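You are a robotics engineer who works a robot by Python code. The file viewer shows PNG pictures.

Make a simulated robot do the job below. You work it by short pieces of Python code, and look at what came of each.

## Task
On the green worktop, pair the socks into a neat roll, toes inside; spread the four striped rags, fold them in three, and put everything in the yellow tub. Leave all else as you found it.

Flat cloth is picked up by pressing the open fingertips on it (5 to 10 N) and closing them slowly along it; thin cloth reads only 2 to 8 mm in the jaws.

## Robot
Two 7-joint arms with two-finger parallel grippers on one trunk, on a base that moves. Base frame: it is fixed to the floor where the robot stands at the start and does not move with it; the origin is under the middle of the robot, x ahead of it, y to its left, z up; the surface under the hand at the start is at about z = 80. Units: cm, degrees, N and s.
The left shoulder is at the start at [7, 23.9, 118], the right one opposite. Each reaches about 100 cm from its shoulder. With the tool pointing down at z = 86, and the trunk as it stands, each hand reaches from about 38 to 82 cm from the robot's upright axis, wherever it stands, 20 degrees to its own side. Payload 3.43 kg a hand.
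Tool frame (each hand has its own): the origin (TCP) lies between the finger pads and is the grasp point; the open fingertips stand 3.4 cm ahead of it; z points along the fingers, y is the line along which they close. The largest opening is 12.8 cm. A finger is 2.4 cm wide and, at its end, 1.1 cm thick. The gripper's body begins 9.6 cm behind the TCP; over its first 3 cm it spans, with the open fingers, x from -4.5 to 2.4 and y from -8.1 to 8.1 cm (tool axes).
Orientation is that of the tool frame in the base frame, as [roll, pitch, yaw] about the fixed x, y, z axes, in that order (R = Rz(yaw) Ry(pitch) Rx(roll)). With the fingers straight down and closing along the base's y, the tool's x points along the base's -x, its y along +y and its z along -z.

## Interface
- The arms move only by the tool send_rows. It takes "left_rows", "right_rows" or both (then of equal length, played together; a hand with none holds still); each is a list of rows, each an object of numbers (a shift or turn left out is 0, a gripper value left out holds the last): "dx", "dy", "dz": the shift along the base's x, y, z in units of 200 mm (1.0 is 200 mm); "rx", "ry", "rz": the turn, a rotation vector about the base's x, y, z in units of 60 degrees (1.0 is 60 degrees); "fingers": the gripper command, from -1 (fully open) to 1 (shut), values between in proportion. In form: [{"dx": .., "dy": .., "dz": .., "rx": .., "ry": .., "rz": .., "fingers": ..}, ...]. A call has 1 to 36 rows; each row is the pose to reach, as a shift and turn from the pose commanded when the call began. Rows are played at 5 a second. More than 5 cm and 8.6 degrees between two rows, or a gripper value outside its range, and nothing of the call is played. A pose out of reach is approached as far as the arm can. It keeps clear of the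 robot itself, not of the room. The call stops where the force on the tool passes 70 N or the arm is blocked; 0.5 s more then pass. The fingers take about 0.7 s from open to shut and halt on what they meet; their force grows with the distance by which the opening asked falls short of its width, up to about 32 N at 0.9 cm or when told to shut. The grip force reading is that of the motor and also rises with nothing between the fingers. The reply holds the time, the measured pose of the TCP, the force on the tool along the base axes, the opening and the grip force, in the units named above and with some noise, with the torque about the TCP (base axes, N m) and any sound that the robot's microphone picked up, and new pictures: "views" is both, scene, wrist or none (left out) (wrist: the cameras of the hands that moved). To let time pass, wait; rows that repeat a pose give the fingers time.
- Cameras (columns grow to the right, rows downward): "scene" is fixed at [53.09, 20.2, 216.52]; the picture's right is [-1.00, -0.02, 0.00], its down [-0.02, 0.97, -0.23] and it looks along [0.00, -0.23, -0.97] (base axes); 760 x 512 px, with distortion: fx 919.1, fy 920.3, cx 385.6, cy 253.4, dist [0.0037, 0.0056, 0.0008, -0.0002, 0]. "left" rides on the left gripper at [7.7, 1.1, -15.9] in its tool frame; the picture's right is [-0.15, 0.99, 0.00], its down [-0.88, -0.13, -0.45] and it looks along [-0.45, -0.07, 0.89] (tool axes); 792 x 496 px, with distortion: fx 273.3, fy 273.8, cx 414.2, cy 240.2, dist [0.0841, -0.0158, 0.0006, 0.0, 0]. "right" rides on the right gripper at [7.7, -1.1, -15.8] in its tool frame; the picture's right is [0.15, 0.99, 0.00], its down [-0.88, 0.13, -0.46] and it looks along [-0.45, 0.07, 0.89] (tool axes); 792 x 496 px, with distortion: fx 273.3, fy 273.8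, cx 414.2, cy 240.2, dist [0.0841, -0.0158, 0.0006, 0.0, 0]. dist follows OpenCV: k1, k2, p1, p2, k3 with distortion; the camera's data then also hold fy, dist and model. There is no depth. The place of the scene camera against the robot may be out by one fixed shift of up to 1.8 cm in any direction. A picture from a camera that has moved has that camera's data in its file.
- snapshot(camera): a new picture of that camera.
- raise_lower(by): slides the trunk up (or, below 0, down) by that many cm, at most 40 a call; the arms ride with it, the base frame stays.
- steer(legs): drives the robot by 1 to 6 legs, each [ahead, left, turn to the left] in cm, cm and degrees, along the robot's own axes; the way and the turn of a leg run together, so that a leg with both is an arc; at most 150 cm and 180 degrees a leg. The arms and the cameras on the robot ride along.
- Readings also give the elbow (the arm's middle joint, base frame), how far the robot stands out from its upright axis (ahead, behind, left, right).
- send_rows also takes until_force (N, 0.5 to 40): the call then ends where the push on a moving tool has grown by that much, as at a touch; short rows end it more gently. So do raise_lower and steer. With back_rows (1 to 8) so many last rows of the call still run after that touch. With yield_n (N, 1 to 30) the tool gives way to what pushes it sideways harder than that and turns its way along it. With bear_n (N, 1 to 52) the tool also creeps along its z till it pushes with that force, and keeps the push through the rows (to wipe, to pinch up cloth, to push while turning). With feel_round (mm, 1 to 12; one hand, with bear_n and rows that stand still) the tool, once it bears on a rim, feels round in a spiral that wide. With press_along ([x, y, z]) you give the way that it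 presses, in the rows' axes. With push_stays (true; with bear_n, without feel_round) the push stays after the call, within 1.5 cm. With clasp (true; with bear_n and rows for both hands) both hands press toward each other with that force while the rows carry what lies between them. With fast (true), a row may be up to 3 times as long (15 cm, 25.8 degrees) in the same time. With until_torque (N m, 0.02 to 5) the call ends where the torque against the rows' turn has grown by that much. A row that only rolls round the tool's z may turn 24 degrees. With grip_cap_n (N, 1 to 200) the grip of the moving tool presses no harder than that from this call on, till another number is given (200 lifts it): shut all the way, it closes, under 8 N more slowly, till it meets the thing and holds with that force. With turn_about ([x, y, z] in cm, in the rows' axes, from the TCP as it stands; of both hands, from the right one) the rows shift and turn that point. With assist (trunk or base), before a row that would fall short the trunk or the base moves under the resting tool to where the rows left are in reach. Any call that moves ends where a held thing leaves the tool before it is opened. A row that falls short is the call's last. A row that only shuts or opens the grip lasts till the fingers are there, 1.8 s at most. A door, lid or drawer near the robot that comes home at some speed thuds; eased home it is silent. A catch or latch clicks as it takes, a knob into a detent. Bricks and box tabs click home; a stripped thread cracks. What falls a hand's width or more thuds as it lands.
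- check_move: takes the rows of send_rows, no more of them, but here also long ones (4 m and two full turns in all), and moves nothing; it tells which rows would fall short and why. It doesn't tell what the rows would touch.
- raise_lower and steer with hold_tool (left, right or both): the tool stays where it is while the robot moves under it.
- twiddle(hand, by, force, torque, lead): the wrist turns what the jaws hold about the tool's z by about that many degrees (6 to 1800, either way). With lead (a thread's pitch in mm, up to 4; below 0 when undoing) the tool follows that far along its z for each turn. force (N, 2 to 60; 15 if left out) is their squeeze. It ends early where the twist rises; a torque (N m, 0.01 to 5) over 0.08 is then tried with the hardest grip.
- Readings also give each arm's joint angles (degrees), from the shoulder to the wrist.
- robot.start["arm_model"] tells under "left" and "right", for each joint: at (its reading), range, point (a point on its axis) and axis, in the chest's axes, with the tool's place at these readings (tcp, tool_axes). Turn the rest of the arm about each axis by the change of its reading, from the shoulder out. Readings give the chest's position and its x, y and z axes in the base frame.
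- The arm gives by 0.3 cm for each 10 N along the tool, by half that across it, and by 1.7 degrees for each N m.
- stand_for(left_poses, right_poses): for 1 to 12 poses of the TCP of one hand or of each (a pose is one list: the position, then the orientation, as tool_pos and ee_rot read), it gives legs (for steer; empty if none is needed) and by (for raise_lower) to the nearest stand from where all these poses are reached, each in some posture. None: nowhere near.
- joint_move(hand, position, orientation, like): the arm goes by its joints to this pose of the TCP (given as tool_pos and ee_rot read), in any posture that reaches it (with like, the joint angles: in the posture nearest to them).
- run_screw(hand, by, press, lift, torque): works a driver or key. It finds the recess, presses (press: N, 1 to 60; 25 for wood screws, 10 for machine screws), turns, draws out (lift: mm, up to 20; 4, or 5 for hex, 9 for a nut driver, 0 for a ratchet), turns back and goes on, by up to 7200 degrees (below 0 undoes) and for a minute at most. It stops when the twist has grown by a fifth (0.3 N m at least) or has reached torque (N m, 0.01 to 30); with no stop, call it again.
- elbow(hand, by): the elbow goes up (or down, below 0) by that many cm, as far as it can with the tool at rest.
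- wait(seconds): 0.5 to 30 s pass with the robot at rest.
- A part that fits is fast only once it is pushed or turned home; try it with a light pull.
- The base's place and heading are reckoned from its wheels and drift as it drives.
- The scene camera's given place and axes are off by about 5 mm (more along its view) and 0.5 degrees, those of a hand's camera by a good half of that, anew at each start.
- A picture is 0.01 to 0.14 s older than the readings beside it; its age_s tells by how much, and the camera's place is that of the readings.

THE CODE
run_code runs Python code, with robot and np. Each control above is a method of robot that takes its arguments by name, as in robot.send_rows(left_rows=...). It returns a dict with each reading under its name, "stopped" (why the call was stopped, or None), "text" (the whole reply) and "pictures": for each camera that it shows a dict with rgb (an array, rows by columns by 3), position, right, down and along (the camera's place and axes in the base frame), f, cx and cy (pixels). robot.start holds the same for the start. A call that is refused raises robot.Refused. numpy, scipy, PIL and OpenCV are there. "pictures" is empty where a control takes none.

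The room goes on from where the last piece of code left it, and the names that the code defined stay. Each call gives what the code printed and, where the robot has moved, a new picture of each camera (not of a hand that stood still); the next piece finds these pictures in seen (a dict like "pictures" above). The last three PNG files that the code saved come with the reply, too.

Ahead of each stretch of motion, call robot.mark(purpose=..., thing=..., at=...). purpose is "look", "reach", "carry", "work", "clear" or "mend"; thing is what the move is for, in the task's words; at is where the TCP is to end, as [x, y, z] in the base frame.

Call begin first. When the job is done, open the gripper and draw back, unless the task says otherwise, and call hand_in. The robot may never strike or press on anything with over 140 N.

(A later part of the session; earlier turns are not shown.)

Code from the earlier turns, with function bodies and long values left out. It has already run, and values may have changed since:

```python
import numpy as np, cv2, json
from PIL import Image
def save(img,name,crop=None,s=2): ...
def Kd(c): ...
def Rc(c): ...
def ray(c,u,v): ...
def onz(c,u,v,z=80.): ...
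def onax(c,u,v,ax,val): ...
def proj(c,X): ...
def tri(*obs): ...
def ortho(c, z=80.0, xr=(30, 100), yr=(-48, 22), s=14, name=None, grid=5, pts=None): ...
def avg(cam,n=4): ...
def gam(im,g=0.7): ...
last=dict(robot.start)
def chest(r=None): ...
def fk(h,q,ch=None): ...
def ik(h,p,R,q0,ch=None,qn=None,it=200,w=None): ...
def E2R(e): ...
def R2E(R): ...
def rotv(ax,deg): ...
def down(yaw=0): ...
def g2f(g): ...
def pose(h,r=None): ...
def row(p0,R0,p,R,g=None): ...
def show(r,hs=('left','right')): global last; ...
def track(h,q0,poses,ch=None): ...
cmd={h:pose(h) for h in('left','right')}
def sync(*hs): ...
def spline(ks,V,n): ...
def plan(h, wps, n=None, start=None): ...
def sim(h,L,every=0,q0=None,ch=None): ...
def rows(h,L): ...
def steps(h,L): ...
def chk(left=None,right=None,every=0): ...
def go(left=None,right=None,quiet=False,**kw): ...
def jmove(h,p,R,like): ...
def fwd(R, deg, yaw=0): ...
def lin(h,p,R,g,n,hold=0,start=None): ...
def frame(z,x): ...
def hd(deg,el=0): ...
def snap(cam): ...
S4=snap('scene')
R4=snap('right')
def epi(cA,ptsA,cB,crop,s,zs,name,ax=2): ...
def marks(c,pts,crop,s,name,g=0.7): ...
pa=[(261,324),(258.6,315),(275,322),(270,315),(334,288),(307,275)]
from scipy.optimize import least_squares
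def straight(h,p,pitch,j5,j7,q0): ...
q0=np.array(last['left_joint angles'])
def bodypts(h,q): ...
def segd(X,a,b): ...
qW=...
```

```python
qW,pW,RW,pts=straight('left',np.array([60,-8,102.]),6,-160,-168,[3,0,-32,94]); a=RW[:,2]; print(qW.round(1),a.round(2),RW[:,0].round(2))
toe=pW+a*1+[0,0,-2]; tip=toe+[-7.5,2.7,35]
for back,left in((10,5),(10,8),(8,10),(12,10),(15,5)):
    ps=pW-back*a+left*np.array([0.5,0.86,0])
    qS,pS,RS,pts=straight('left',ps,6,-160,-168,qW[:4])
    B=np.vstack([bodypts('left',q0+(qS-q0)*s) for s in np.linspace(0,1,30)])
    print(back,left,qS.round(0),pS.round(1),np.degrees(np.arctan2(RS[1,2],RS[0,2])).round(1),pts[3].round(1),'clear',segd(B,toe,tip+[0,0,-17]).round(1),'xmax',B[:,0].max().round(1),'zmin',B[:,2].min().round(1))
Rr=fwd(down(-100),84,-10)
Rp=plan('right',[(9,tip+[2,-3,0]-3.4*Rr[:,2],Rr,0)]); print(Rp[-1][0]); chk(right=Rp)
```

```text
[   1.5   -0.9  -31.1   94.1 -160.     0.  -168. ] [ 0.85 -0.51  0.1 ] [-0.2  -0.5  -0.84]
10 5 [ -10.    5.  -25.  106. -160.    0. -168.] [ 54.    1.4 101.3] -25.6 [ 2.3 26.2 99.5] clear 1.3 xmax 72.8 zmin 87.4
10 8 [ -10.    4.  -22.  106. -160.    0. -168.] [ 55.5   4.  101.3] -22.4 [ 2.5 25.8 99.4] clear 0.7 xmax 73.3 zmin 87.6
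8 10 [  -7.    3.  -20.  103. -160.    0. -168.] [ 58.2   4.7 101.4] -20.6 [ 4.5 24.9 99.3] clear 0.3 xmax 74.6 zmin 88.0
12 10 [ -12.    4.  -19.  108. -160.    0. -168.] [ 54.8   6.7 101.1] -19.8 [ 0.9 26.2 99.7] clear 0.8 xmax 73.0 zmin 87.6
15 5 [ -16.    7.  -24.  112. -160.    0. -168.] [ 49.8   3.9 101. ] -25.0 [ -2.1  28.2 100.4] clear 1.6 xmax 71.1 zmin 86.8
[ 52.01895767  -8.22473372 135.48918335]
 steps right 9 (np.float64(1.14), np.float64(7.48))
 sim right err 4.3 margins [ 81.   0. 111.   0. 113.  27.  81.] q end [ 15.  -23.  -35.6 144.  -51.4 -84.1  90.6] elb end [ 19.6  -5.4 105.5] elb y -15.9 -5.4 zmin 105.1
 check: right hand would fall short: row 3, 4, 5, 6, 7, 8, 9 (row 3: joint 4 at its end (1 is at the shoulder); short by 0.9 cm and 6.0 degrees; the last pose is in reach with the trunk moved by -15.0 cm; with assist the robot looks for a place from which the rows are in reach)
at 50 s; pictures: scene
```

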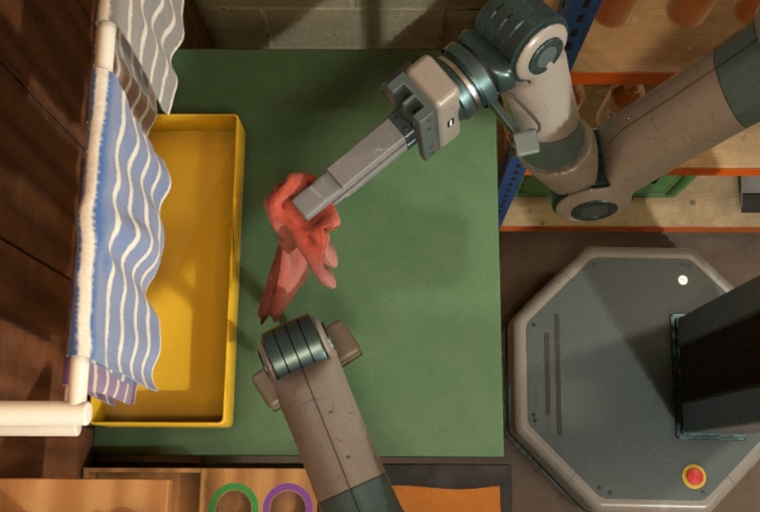

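```python
qW,pW,RW,pts=straight('left',np.array([65,-6.5,102.]),6,-160,-168,[8,0,-30,90]); a=RW[:,2]; print(qW.round(1),a.round(2),RW[:,0].round(2),pts[3].round(1))
toe=pW+a*1+[0,0,-2]; tip=toe+[-7.5,2.7,35]
Rr=fwd(down(-100),80,-10)
Rp=plan('right',[(14,tip+[7,-4.5,0]-3.4*Rr[:,2],Rr,0)]); print(Rp[-1][0])
RI=frame(hd(-30,-18),[0,0.2,-1])
Lp=plan('left',[(6,[60,10,96],fwd(down(-45),28,-35),6.5),(14,[58,5,100],RI,7.0)])
chk(Lp,Rp)
qI=sim('left',Lp)
B=np.vstack([bodypts('left',qI+(qW-qI)*s) for s in np.linspace(0,1,30)])
print('clear',segd(B,toe+[7,-4.5,0],tip+[7,-4.5,-17]).round(1),B.max(0).round(1),B.min(0).round(1))
for s in np.linspace(0,1,7):
    t,T,pts,_=fk('left',qI+(qW-qI)*s); print(t.round(0),'tip',(t+3.4*T[:,2]).round(0),'cam',(t+T@[8,1,-16]).round(0),'elb',pts[3].round(0))
```

```text
[   5.8   -3.1  -27.5   88.8 -160.     0.  -168. ] [ 0.88 -0.46  0.1 ] [-0.18 -0.51 -0.84] [ 14.2  20.1 100. ]
[ 62.05876151  -8.16823175 135.83136547]
 steps left 14 (np.float64(1.1), np.float64(6.87))
 sim left err 0 margins [ 98.  44.  45.  28.  90.  47. 102.] q end [ 35.   38.  -80.5 114.2 -29.7 -45.6  70.3] elb end [ 28.   47.8 113.2] elb y 36.2 49.4 zmin 113.2
 steps right 14 (np.float64(0.43), np.float64(4.82))
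 sim right err 0.01 margins [ 90.   0. 124.   3. 122.  27.  79.] q end [ 26.1 -23.  -23.1 132.3 -42.1 -83.6  93.1] elb end [ 26.8  -6.  108.5] elb y -16.3 -6.0 zmin 105.5
 check: every row is in reach
 sim left err 0 margins [ 98.  44.  45.  28.  90.  47. 102.] q end [ 35.   38.  -80.5 114.2 -29.7 -45.6  70.3] elb end [ 28.   47.8 113.2] elb y 36.2 49.4 zmin 113.2
clear 1.5 [ 69.3  47.8 117.2] [ 14.2 -11.   92.5]
[ 58.   5. 100.] tip [61.  3. 99.] cam [44. 16. 98.] elb [ 28.  48. 113.]
[ 60.  -0. 107.] tip [ 63.  -2. 107.] cam [ 51.  15. 104.] elb [ 27.  43. 110.]
[ 61.  -3. 112.] tip [ 64.  -5. 113.] cam [ 52.  12. 112.] elb [ 26.  39. 106.]
[ 62.  -5. 114.] tip [ 64.  -7. 116.] cam [ 48.   6. 116.] elb [ 23.  34. 104.]
[ 62.  -7. 113.] tip [ 65.  -9. 115.] cam [ 45.  -2. 113.] elb [ 21.  30. 102.]
[ 64.  -7. 109.] tip [ 67.  -9. 110.] cam [ 47.  -6. 103.] elb [ 18.  25. 101.]
[ 65.  -6. 102.] tip [ 68.  -8. 102.] cam [50. -2. 93.] elb [ 14.  20. 100.]
at 50 s; pictures: scene
```

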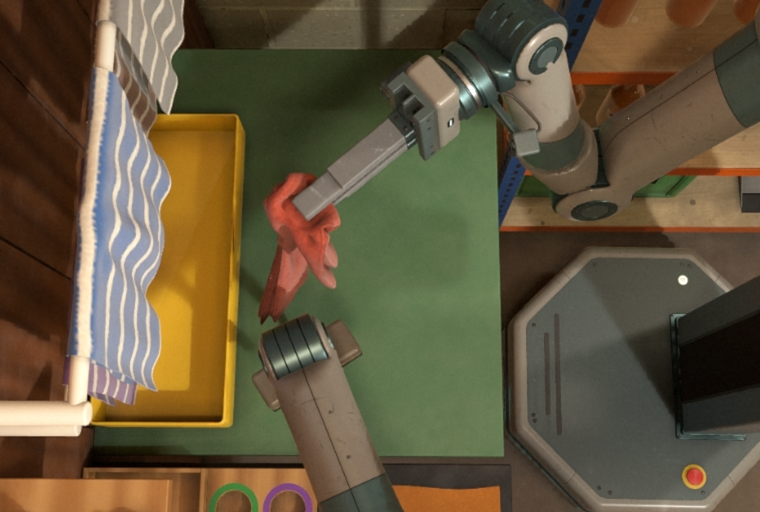

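```python
RI=frame(hd(-50,-36),[-0.2,0.3,-1])
Lp=plan('left',[(14,[57.5,6,91.5],RI,7.0)])
chk(left=Lp)
qI=sim('left',Lp)
B=np.vstack([bodypts('left',qI+(qW-qI)*s) for s in np.linspace(0,1,30)])
print('clear',segd(B,toe+[7,-4.5,0],tip+[7,-4.5,-17]).round(1),B.max(0).round(1),B.min(0).round(1))
for s in np.linspace(0,1,7):
    t,T,pts,_=fk('left',qI+(qW-qI)*s); print(t.round(0),'tip',(t+3.4*T[:,2]).round(0),'cam',(t+T@[8,1,-16]).round(0),'elb',pts[3].round(0))
robot.mark(purpose='reach',thing='socks',at=[65,-6.5,102])
r=go(Lp,Rp)
```

```text
steps left 14 (np.float64(0.58), np.float64(5.2))
 sim left err 0 margins [ 98.  43.  45.  41.  89.  47. 135.] q end [ 41.3  40.  -83.1 103.1  15.5 -25.8  37.2] elb end [ 30.3  49.  116.2] elb y 35.6 49.0 zmin 116.2
 check: every row is in reach
 sim left err 0 margins [ 98.  43.  45.  41.  89.  47. 135.] q end [ 41.3  40.  -83.1 103.1  15.5 -25.8  37.2] elb end [ 30.3  49.  116.2] elb y 35.6 49.0 zmin 116.2
clear 1.1 [ 69.3  49.  116.2] [ 14.2 -12.3  89.4]
[58.  6. 91.] tip [59.  4. 89.] cam [47. 20. 94.] elb [ 30.  49. 116.]
[62. -0. 98.] tip [64. -3. 97.] cam [ 55.  16. 100.] elb [ 30.  45. 112.]
[ 63.  -5. 104.] tip [ 66.  -7. 103.] cam [ 57.  11. 109.] elb [ 28.  40. 108.]
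[ 64.  -7. 108.] tip [ 66.  -9. 108.] cam [ 52.   5. 114.] elb [ 25.  35. 105.]
[ 64.  -8. 109.] tip [ 67. -10. 110.] cam [ 47.  -2. 111.] elb [ 22.  30. 102.]
[ 65.  -8. 107.] tip [ 67. -10. 108.] cam [ 47.  -6. 102.] elb [ 18.  25. 101.]
[ 65.  -6. 102.] tip [ 68.  -8. 102.] cam [50. -2. 93.] elb [ 14.  20. 100.]
t 53.7 stopped: None chest [0.48, 0.17, 141.99]
  L [57.36, 5.94, 91.21] [177.1, 53.9, 126.1] F [1.3, 1.2, -0.5] gap 6.97 gf 0.1 q [41.0, 40.1, -83.1, 103.9, 14.7, -26.2, 37.6] elb [30.2, 49.0, 116.0]
  R [61.92, -7.96, 135.49] [99.7, 0.2, 80.6] F [0.9, 3.6, -1.2] gap 0.65 gf 25.0 q [31.8, -11.0, -31.6, 133.4, -39.2, -94.0, 105.1] elb [31.4, -14.1, 108.0]
   left joints allow a turn about the tool's z of : [300.0, -230.0]
   right joints allow a turn about the tool's z of : [0.0, -310.0]
at 54 s; pictures: scene, right, left
```

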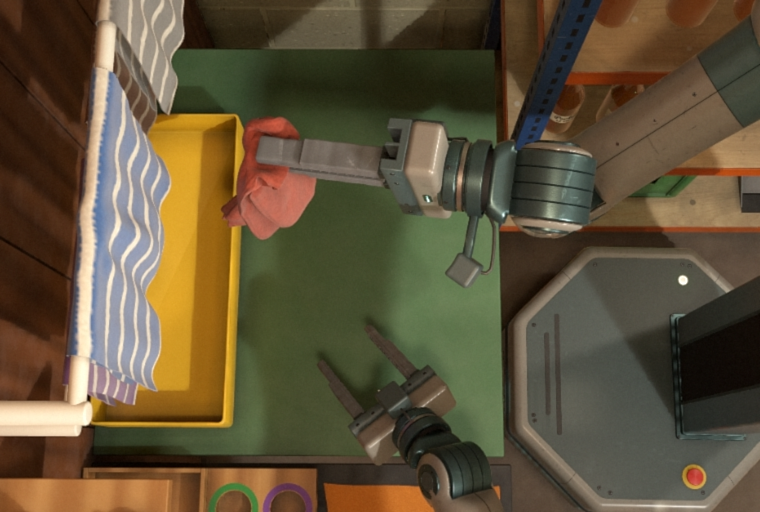

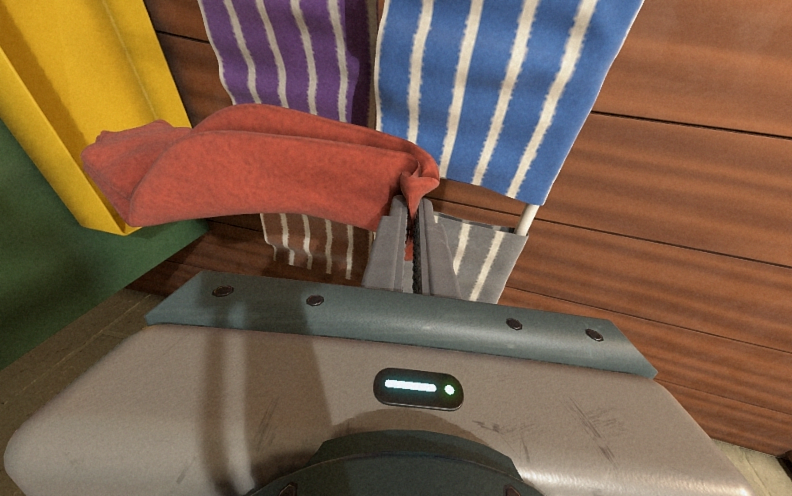

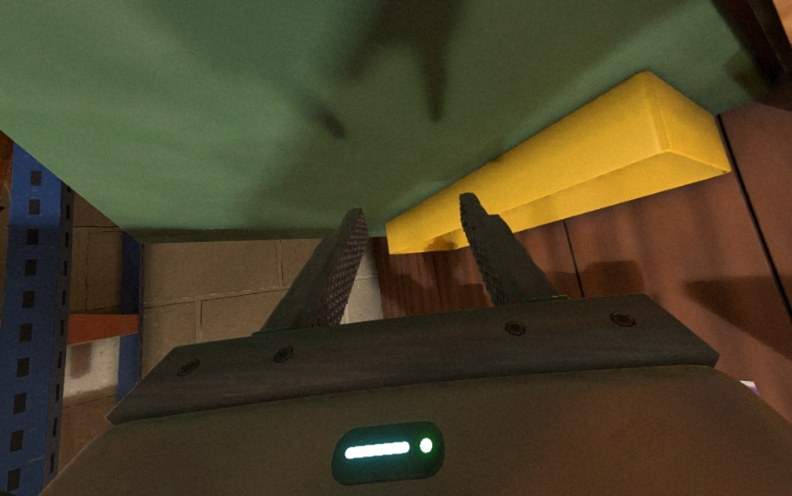

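```python
S5=snap('scene'); R5=snap('right')
pa=[(223,211),(231,226),(223,216),(262,238),(316,180)]
im=marks(S5,pa,(205,100,335,250),5,'a.png')
epi(S5,pa,R5,(60,80,300,240),5,list(range(92,122,2)),'b.png')
for p in pa: print(p,onz(S5,*p,100).round(1),onz(S5,*p,118).round(1))
q0=np.array(last['left_joint angles'])
qS,pS,RS,pts=straight('left',pW-7*a,6,-160,-168,qW[:4]); print(qS.round(1),pS.round(1),RS[:,2].round(2))
for s in np.linspace(0,1,7):
    t,T,pts,_=fk('left',q0+(qS-q0)*s); print(t.round(0),'tip',(t+3.4*T[:,2]).round(0),'cam',(t+T@[8,1,-16]).round(0),'elb',pts[3].round(0))
```

```text
(223, 211) [ 75.2 -13.2 100. ] [ 71.8  -8.  118. ]
(231, 226) [ 74.  -11.1 100. ] [ 70.8  -6.3 118. ]
(223, 216) [ 75.1 -12.5 100. ] [ 71.7  -7.4 118. ]
(262, 238) [ 69.9  -9.6 100. ] [ 67.3  -5.  118. ]
(316, 180) [ 63.1 -17.7 100. ] [ 61.5 -11.8 118. ]
[  -2.3    1.2  -27.7   98.3 -160.     0.  -168. ] [ 58.8  -3.2 101.6] [ 0.88 -0.46  0.1 ]
[57.  6. 92.] tip [59.  4. 90.] cam [47. 20. 94.] elb [ 30.  49. 116.]
[60. -0. 97.] tip [62. -3. 96.] cam [54. 16. 99.] elb [ 28.  45. 111.]
[ 60.  -4. 103.] tip [ 63.  -7. 103.] cam [ 54.  12. 108.] elb [ 26.  41. 107.]
[ 60.  -6. 107.] tip [ 62.  -9. 107.] cam [ 48.   6. 113.] elb [ 22.  37. 104.]
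[ 59.  -7. 108.] tip [ 62.  -9. 109.] cam [ 43.  -0. 110.] elb [ 18.  32. 101.]
[ 59.  -6. 106.] tip [ 62.  -8. 107.] cam [ 42.  -4. 102.] elb [ 13.  28. 100.]
[ 59.  -3. 102.] tip [ 62.  -5. 102.] cam [44.  1. 93.] elb [ 8. 23. 99.]
at 54 s; pictures: a.png, b.png
```

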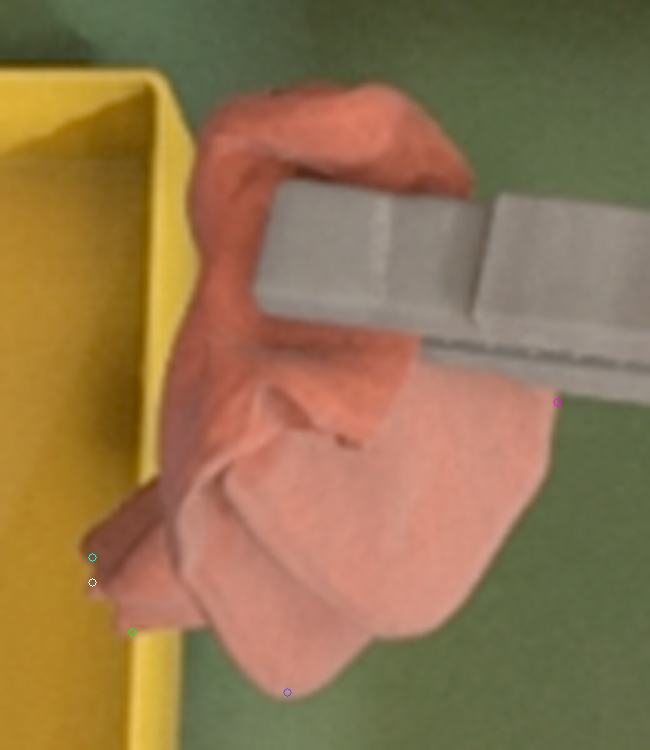

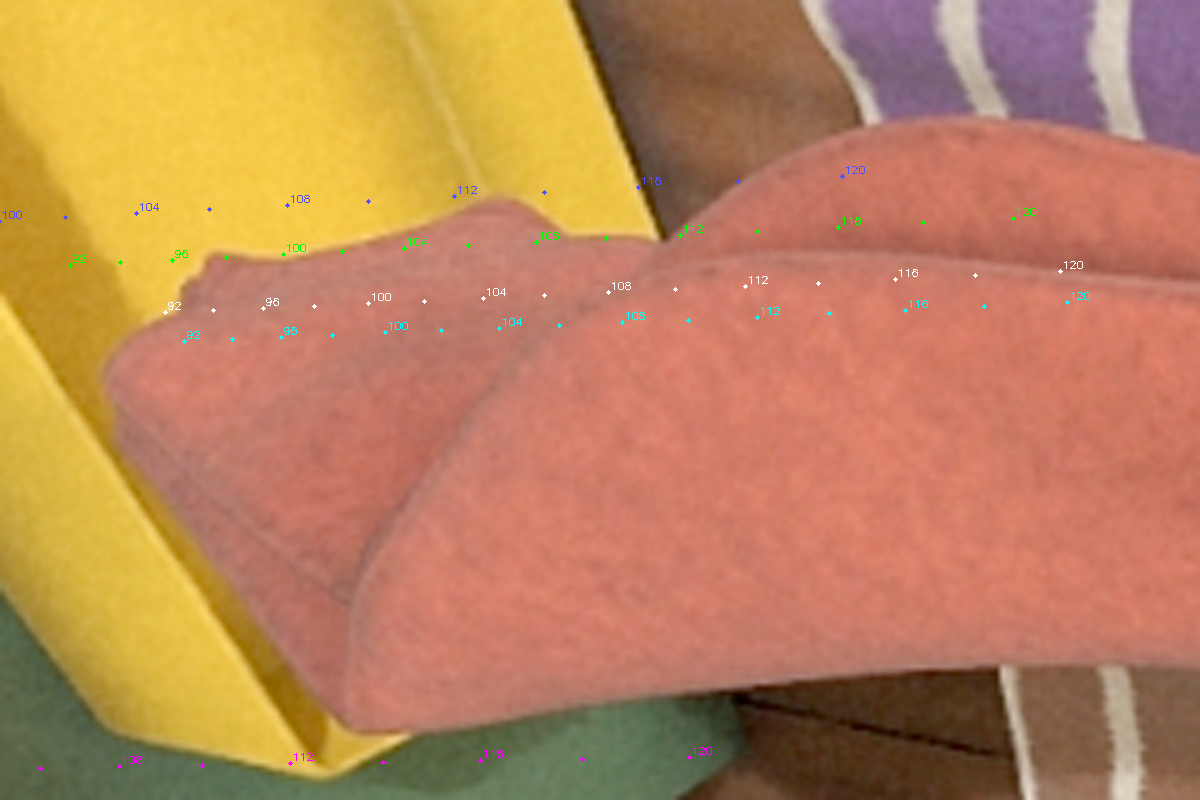

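```python
qS,pS,RS,pts=straight('left',pW-10*a+[0,0,0.5],6,-160,-168,qW[:4]); print(qS.round(1),pS.round(1),RS[:,2].round(2))
r=jmove('left',pS,RS,qS)
p0,R0_=cmd['left']
for tot in(360,540,620,650):
    L=[(p0,rotv(RS[:,2],-t)@R0_,7) for t in np.linspace(0,tot,31)[1:]]
    rr=[dict(rx=float(-RS[0,2]*t/60),ry=float(-RS[1,2]*t/60),rz=float(-RS[2,2]*t/60)) for t in np.linspace(0,tot,31)[1:]]
    print(tot,robot.check_move(left_rows=rr)['text'])
```

```text
[  -5.9    3.1  -27.6  102.4 -160.     0.  -168. ] [ 56.2  -1.9 101.7] [ 0.88 -0.46  0.1 ]
t 56.9 stopped: None chest [0.42, 0.1, 142.07]
  L [56.18, -1.91, 101.69] [-78.8, 57.3, -108.2] F [1.4, -0.4, 1.1] gap 6.97 gf 0.1 q [16.4, 24.0, -66.1, 102.8, 101.4, 38.2, -46.0] elb [19.6, 38.7, 103.8]
360 left hand would fall short: row 26, 27, 28, 29, 30 (row 26: joint 5, 7 at its end (1 is at the shoulder); short by 0.2 cm and 7.0 degrees; another posture of the arm reaches the last pose; with assist the robot looks for a place from which the rows are in reach)
Traceback (most recent call last):
  File "code30", line 8, in <module>
    print(tot,robot.check_move(left_rows=rr)['text'])
              ~~~~~~~~~~~~~~~~^^^^^^^^^^^^^^
Refused: -6.866584359974459 is not a number from -6.66667 to 6.66667
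at 57 s; pictures: scene, left
```

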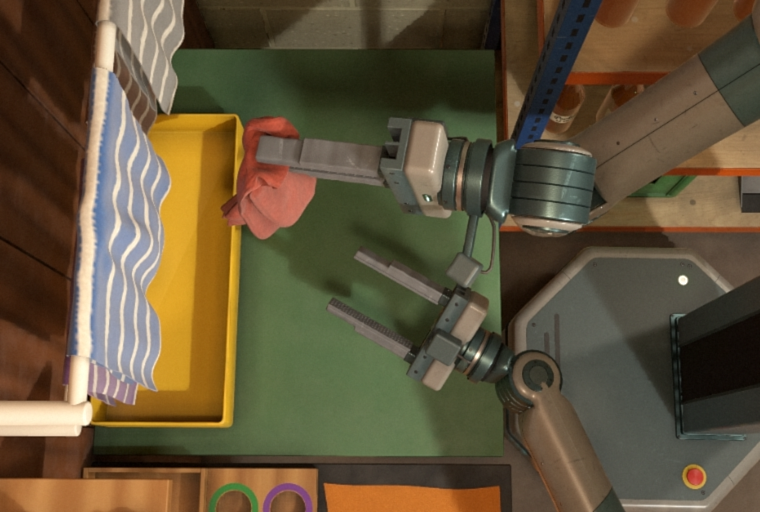

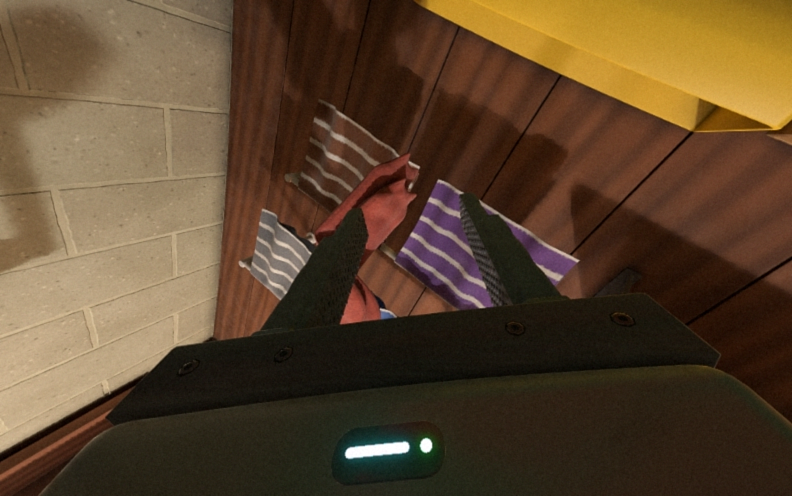

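```python
def rollrows(ax,tot,n=30,dp=None):
    out=[]
    for i,t in enumerate(np.linspace(0,tot,n+1)[1:]):
        o=dict(rx=float(ax[0]*t/60),ry=float(ax[1]*t/60),rz=float(ax[2]*t/60))
        if dp is not None:
            d=np.array(dp)*(i+1)/n/20; o.update(dx=float(d[0]),dy=float(d[1]),dz=float(d[2]))
        out.append(o)
    return out
for tot in(180,270,330,360,390):
    print(tot,robot.check_move(left_rows=rollrows(RS[:,2],tot))['text'])
print(r['text'])
Lc=seen['left']; save(gam(Lc['rgb']),'a.png',(230,80,600,340),s=3)
```

```text
180 every row is in reach
270 every row is in reach
330 every row is in reach
360 every row is in reach
390 left hand would fall short: row 29, 30 (row 29: joint 5, 7 at its end (1 is at the shoulder); short by 0.3 cm and 8.0 degrees; another posture of the arm reaches the last pose; with assist the robot looks for a place from which the rows are in reach)
clock: 56.9
left_tool_pos: [56.18, -1.91, 101.69]
left_ee_rot: [-78.8, 57.3, -108.2]
left_force: [1.4, -0.4, 1.1]
left_ft_torque: [0.16, 0.16, 0.07]
left_finger_gap: 6.97
left_grip_force: 0.1
left_joint angles: [16.4, 24.0, -66.1, 102.8, 101.4, 38.2, -46.0]
left_elbow: [19.6, 38.7, 103.8]
right_tool_pos: [61.93, -8.03, 135.48]
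right_ee_rot: [99.7, 0.2, 80.5]
right_force: [0.9, 3.6, -1.3]
right_ft_torque: [-0.21, -0.14, -0.6]
right_finger_gap: 0.65
right_grip_force: 25.2
right_joint angles: [31.7, -11.0, -31.6, 133.3, -39.1, -93.9, 105.2]
right_elbow: [31.3, -14.1, 108.1]
trunk travel left (down, up): [-90.1, 3.9]
robot x, y, heading: [-0.14, 0.15, -0.0]
stands out: [66.0, 30.0, 46.0, 31.0]
chest position: [0.42, 0.1, 142.07]
chest axes: [[1.0, 0.0001, -0.003], [-0.0001, 1.0, -0.0007], [0.003, 0.0007, 1.0]]
at 57 s; pictures: scene, a.png
```

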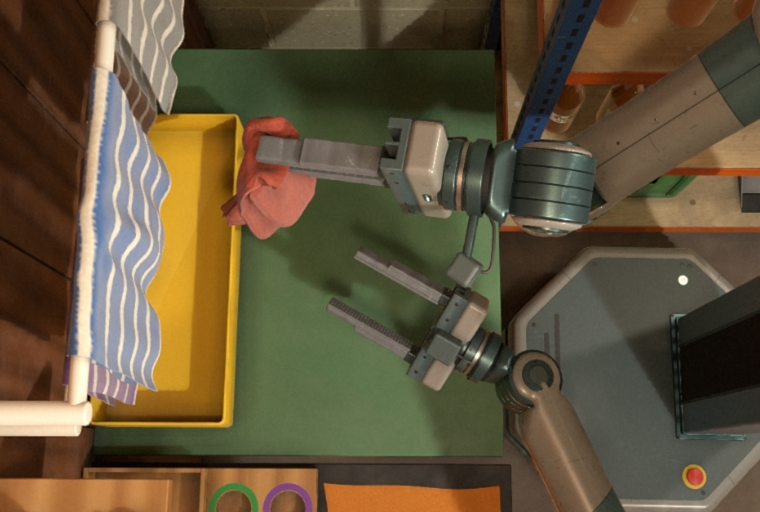

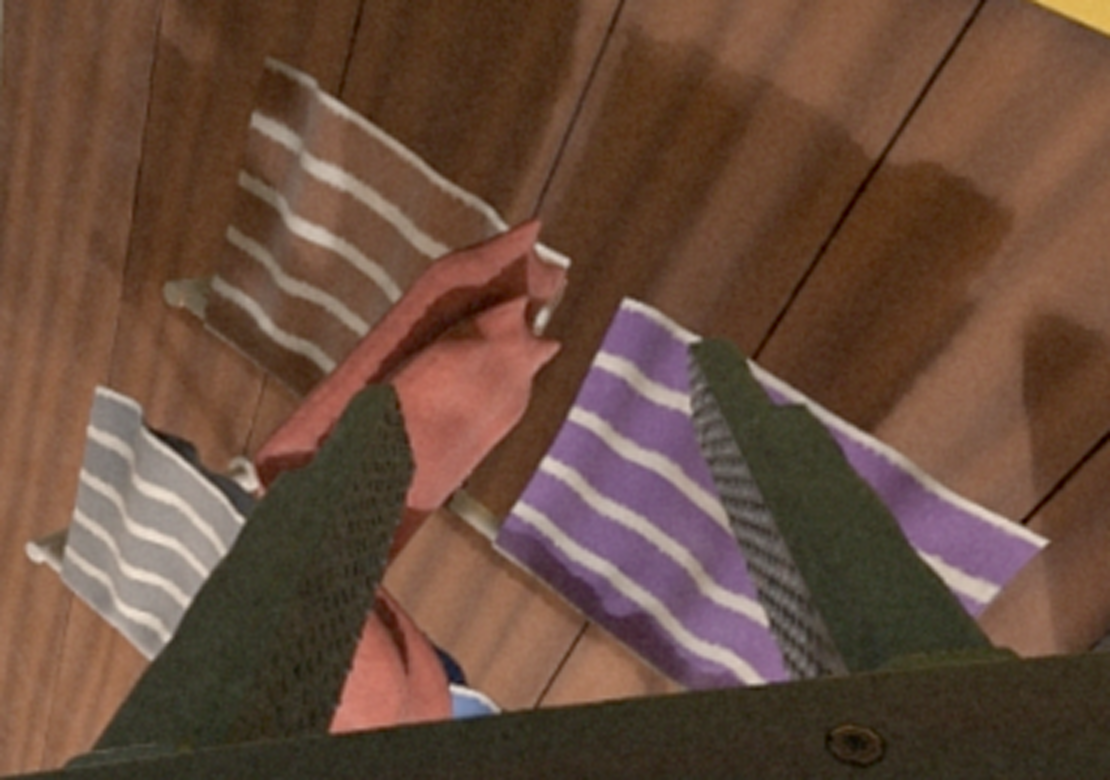

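```python
L6=snap('left'); S6=snap('scene'); R6=snap('right')
pa=[(409.3,153.3),(405.7,179.3),(419.3,168.3),(416,194.3),(375,167),(405,212)]
epi(L6,pa,S6,(205,150,335,250),8,list(range(64,80,1)),'a.png',ax=0)
epi(L6,pa,R6,(60,90,220,240),6,list(range(64,80,1)),'b.png',ax=0)
print('purple',tri((L6,438,179),(R6,237,106)),'purple L',tri((L6,579,260),(S6,135,403)),'grey',tri((L6,263,209),(S6,190,-20)),'brown',tri((L6,419,168),(R6,262,214)))
```

```text
purple (array([ 83.99,  -9.78, 106.65]), [0.74, 0.74]) purple L (array([ 83.09,  12.73, 105.59]), [0.3, 0.3]) grey (array([ 74.25, -33.29, 125.36]), [1.74, 1.74]) brown (array([ 82.07, -18.69, 108.32]), [4.9, 4.9])
at 57 s; pictures: a.png, b.png
```

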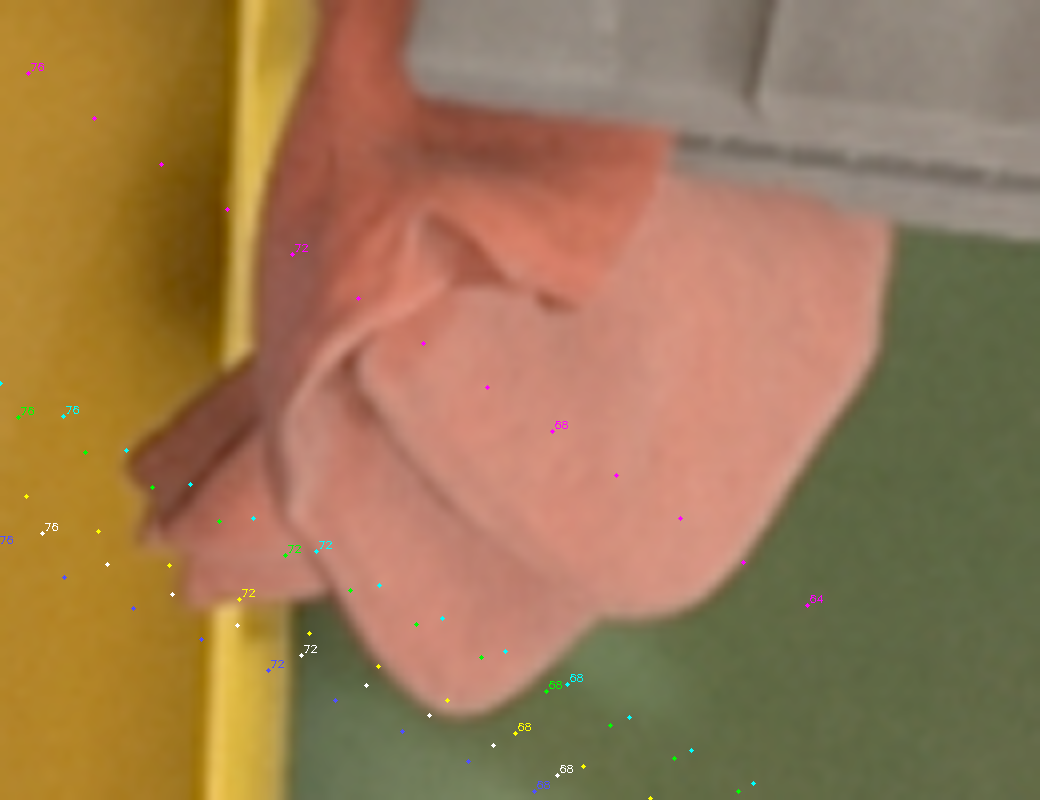

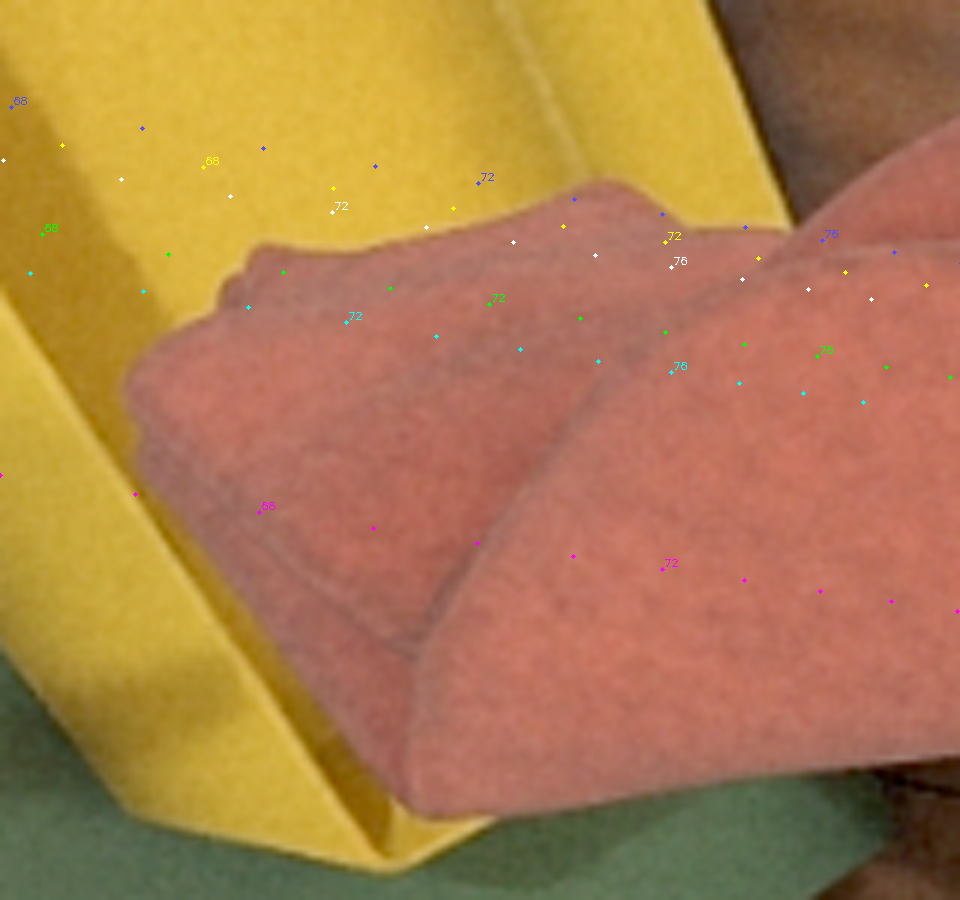

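```python
for p,x in zip(pa,(71,74.2,71.3,73.4,66.9,72.5)):
    X=onax(L6,*p,0,x); print(p,X.round(1),'tool',(RS.T@(X-pS)).round(1))
save(gam(L6['rgb'],0.6),'a.png',(330,135,450,255),s=7)
```

```text
(409.3, 153.3) [ 71.  -11.1 101.8] tool [ 2.1 -0.2 17.4]
(405.7, 179.3) [ 74.2 -11.6 106. ] tool [-1.7 -1.3 20.8]
(419.3, 168.3) [ 71.3  -9.4 102.8] tool [ 0.4  0.7 16.9]
(416, 194.3) [ 73.4  -9.1 106.6] tool [-3.4 -0.2 19. ]
(375, 167) [ 66.9 -12.4 103.9] tool [ 1.7 -4.  14.6]
(405, 212) [ 72.5  -9.1 109.2] tool [-5.4 -2.  18.5]
at 57 s; pictures: a.png
```

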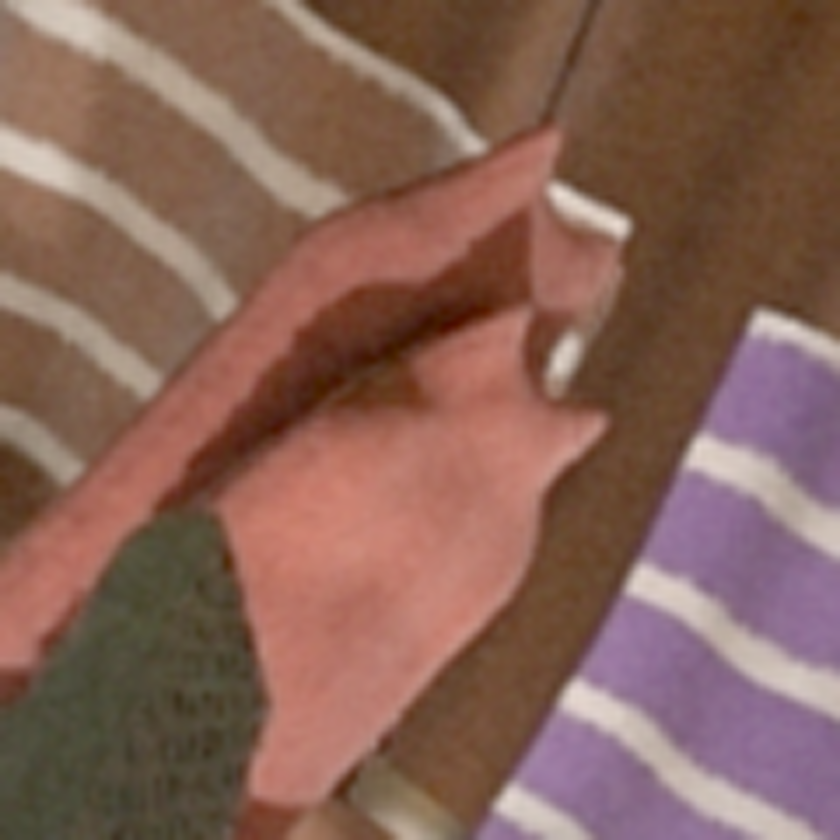

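```python
cmd['left']=(pS.copy(),RS.copy())
zG=hd(-6,30); C=np.array([70.5,-10.5,106.6]); pG=C-1.4*zG
def RG(roll): return rotv(zG,-roll)@frame(zG,[0,0,-1])   # roll>0: already wound
def windback(roll,n1=20,n2=12,back=9.5):
    L=[(pS,rotv(RS[:,2],t)@RS,7.0) for t in np.linspace(0,300,n1+1)[1:]]
    L+=plan('left',[(n2,pG-back*zG,RG(roll),8.0)],start=L[-1])
    return L
def rows_w(h,L):
    p0,R0=cmd[h]; return [row(p0,R0,p,R,g) for p,R,g in L]
for roll in(20,30,40,50,60):
    L=windback(roll); L2=L+lin('left',pG,None,None,3,start=L[-1])
    print(roll,steps('left',L),robot.check_move(left_rows=rows('left',L2))['text'])
    q,e,el=ik('left',pG,RG(roll),[15,0,-40,85,-140,-40,-168]); print('   ',q,e,el)
```

```text
20 (np.float64(1.02), np.float64(15.0)) left hand would fall short: row 27, 28, 29, 30, 31, 32, 33, 34, 35 (row 27: the arm would meet the robot's body; short by 1.0 cm and 97.0 degrees; another posture of the arm reaches the last pose; with assist the robot looks for a place from which the rows are in reach)
    [  16.8  -22.2  -16.6   51.1 -164.   -50.2 -172. ] 7.72 [ 21.3   6.9 105.4]
30 (np.float64(1.02), np.float64(15.0)) left hand would fall short: row 28, 29, 30, 31, 32, 33, 34, 35 (row 28: the arm would meet the robot's body; short by 1.0 cm and 78.0 degrees; another posture of the arm reaches the last pose; with assist the robot looks for a place from which the rows are in reach)
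    [  16.8  -21.1  -19.2   52.4 -164.   -49.  -172. ] 3.75 [ 21.3   7.6 105.1]
40 (np.float64(1.02), np.float64(15.0)) left hand would fall short: row 29, 30, 31, 32, 33, 34, 35 (row 29: the arm would meet the robot's body; short by 0.8 cm and 43.0 degrees; another posture of the arm reaches the last pose; with assist the robot looks for a place from which the rows are in reach)
    [  17.2  -19.6  -22.6   52.8 -162.6  -49.1 -172. ] 0.01 [ 21.6   8.4 104.9]
50 (np.float64(1.02), np.float64(15.0)) left hand would fall short: row 31, 32, 33, 34, 35 (row 31: the arm would meet the robot's body; short by 0.7 cm and 23.0 degrees; another posture of the arm reaches the last pose; with assist the robot looks for a place from which the rows are in reach)
    [  20.7  -13.8  -37.3   52.8 -141.7  -53.  -171.6] 0.0 [ 23.9  11.8 104.6]
60 (np.float64(1.02), np.float64(15.0)) every row is in reach
    [  21.3  -13.   -39.4   52.8 -138.9  -53.8 -162.7] 0.0 [ 24.2  12.3 104.6]
at 57 s; pictures: scene
```

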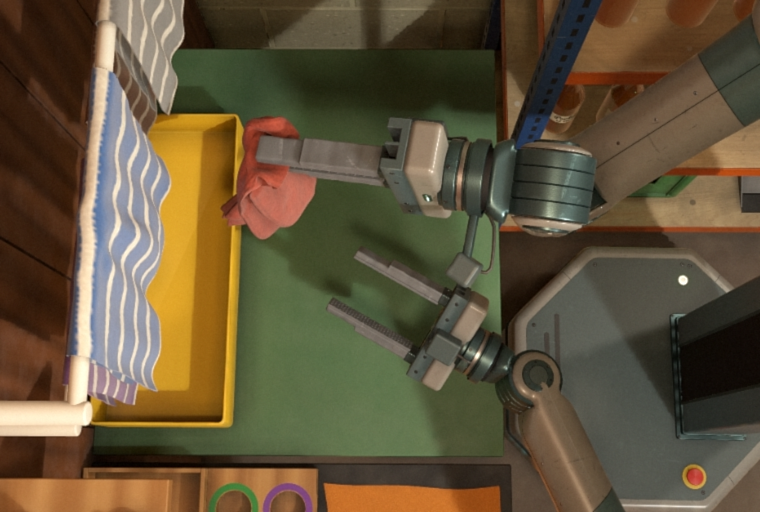

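```python
for sh in([0,0,0],[-2,5,0],[0,8,0]):
  for head in(-14,-22):
    zG=hd(head,28); C=np.array([70.2,-10.5,106.9])+sh; pG=C-1.4*zG
    for roll in(30,40,50):
        L=windback(roll); L2=L+lin('left',pG,None,None,3,start=L[-1])
        tx=robot.check_move(left_rows=rows('left',L2))['text']
        q,e,el=ik('left',pG,RG(roll),[15,0,-40,85,-140,-40,-168])
        print(sh,head,roll,tx[:60],q,e)
        if tx.startswith('every'): break
```

```text
[0, 0, 0] -14 30 left hand would fall short: row 30, 31, 32, 33, 34, 35 (row  [  15.1  -15.4  -25.1   61.  -164.   -39.5 -172. ] 1.3
[0, 0, 0] -14 40 left hand would fall short: row 33, 34, 35 (row 33: the arm  [  17.2  -11.7  -33.    61.  -151.8  -41.4 -172. ] 0.01
[0, 0, 0] -14 50 every row is in reach [  19.5   -8.5  -40.4   61.  -140.2  -44.2 -168.1] 0.0
[0, 0, 0] -22 30 every row is in reach [  18.4   -7.3  -35.8   63.  -155.4  -38.  -172. ] 0.01
[-2, 5, 0] -14 30 left hand would fall short: row 34, 35 (row 34: the arm woul [  10.2  -10.   -25.1   71.2 -164.   -35.4 -172. ] 0.44
[-2, 5, 0] -14 40 every row is in reach [  12.6   -5.9  -32.7   71.2 -150.   -37.7 -172. ] 0.01
[-2, 5, 0] -22 30 every row is in reach [  14.4   -1.1  -35.9   72.5 -153.   -35.2 -172. ] 0.01
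[0, 8, 0] -14 30 every row is in reach [  12.6   -6.5  -25.8   70.6 -160.8  -35.2 -172. ] 0.01
[0, 8, 0] -22 30 every row is in reach [  17.4    2.9  -38.2   71.4 -147.6  -36.4 -172. ] 0.01
at 57 s; pictures: scene
```

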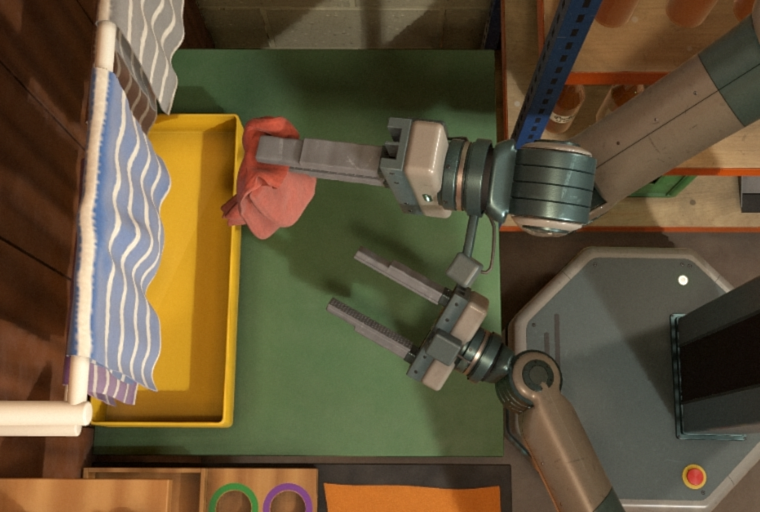

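```python
zG=hd(-20,28); C=np.array([70.2,-10.5,106.9]); pG=C-1.4*zG
L=windback(37,n1=15,n2=10,back=8.5); L2=L+lin('left',pG,None,None,3,start=L[-1])
tx=robot.check_move(left_rows=rows('left',L2))['text']; print(tx,steps('left',L))
if tx.startswith('every'):
    robot.mark(purpose='reach',thing='socks',at=[float(v) for v in pG.round(1)])
    r=go(left=L)
```

```text
every row is in reach (np.float64(1.09), np.float64(20.0))
t 65.3 stopped: None chest [0.42, 0.01, 142.06]
  L [61.94, -7.52, 102.28] [-48.9, 44.9, -78.5] F [2.6, -0.5, 2.0] gap 7.98 gf 0.0 q [10.0, -2.0, -41.0, 71.3, -148.6, -42.3, -172.5] elb [16.8, 20.3, 100.4]
   left joints allow a turn about the tool's z of : [10.0, -360.0]
at 65 s; pictures: scene, left
```

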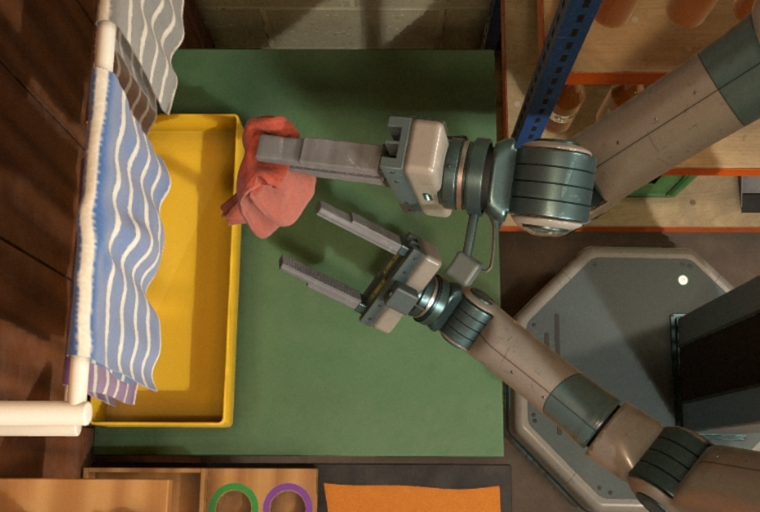

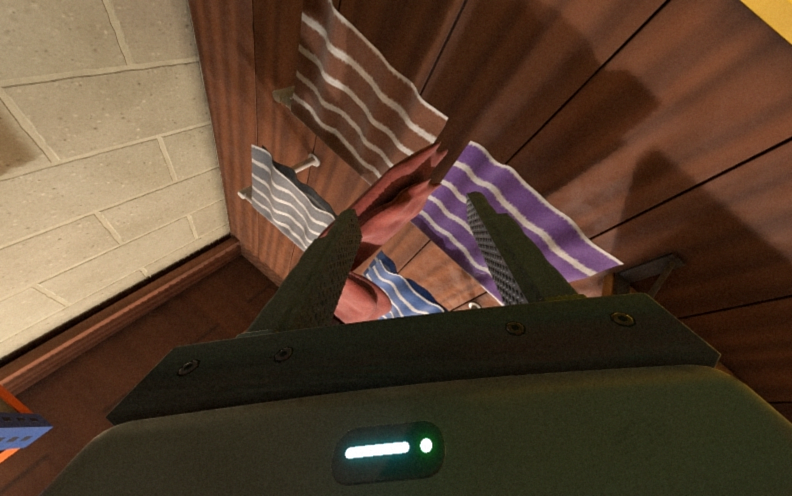

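```python
L7=avg('left',3); S7=snap('scene')
im=cv2.resize(gam(L7['rgb'],0.55)[125:265,335:475],None,fx=6,fy=6,interpolation=cv2.INTER_CUBIC)
cols=[(0,255,255),(0,255,0),(255,255,255),(80,80,255),(255,0,255),(255,255,0)]
for i,(p,xs) in enumerate((((409.3,153.3),np.arange(68,76)),((405.7,179.3),np.arange(68,76)),((416,194.3),np.arange(70,77)),((375,167),np.arange(64,71)))):
    for x in xs:
        u,v=(proj(L7,onax(L6,*p,0,x))[0]-[335,125]+.5)*6
        cv2.circle(im,(int(u),int(v)),2,cols[i],-1)
        if x%2==0: cv2.putText(im,str(x),(int(u)+3,int(v)),0,.35,cols[i],1)
Image.fromarray(im).save('a.png')
```

```text
at 65 s; pictures: a.png
```

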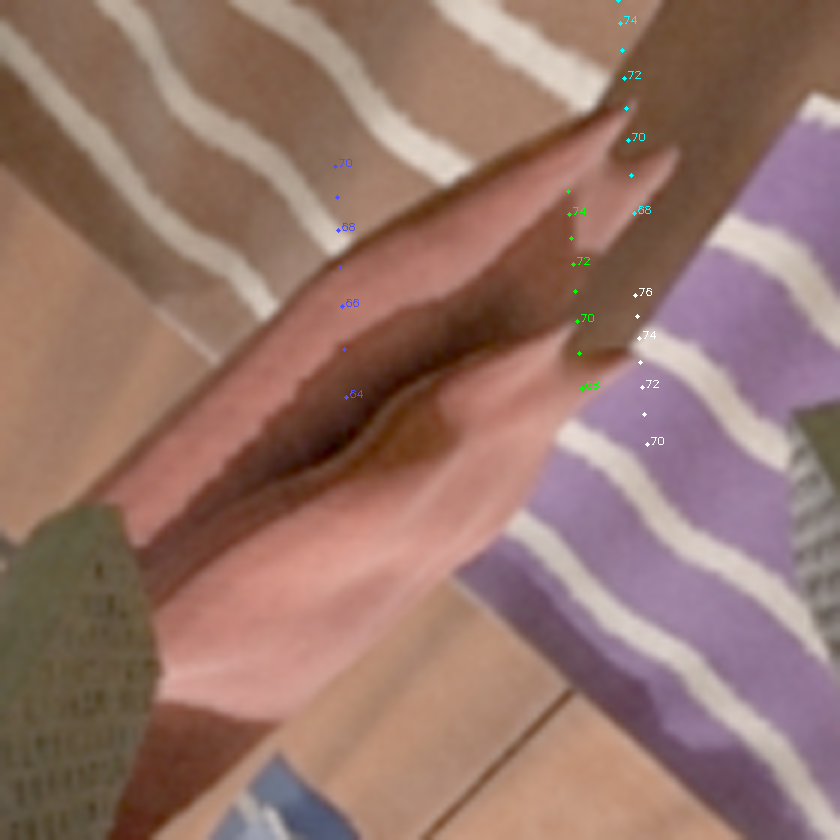

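```python
u_=hd(-110); pG2=pG+0.9*u_+[0,0,0.2]
L=plan('left',[(3,pG2-6.5*zG,None,12.5),(9,pG2,None,12.5)])
chk(left=L)
r=go(left=L)
L8=avg('left',2); save(gam(L8['rgb'],0.55),'a.png',(270,90,570,330),s=3.5)
save(gam(snap('right')['rgb']),'b.png',(20,70,300,290),s=3.5)
```

```text
steps left 9 (np.float64(1.37), np.float64(0.0))
 sim left err 0.01 margins [ 77.  15. 106.  61.  14.  72.   0.] q end [  18.8   -7.7  -38.3   62.8 -149.   -39.6 -171.5] elb end [ 22.9  16.1 103.1] elb y 16.1 19.7 zmin 100.7
 check: every row is in reach
t 67.6 stopped: None chest [0.48, -0.02, 142.05]
  L [68.68, -10.88, 106.43] [-48.6, 44.8, -78.3] F [1.9, -0.7, 1.4] gap 12.5 gf 0.1 q [18.5, -7.0, -39.4, 64.4, -147.3, -39.3, -172.9] elb [22.8, 16.7, 102.8]
   left joints allow a turn about the tool's z of : [0.0, -360.0]
at 68 s; pictures: scene, left, a.png, b.png
```

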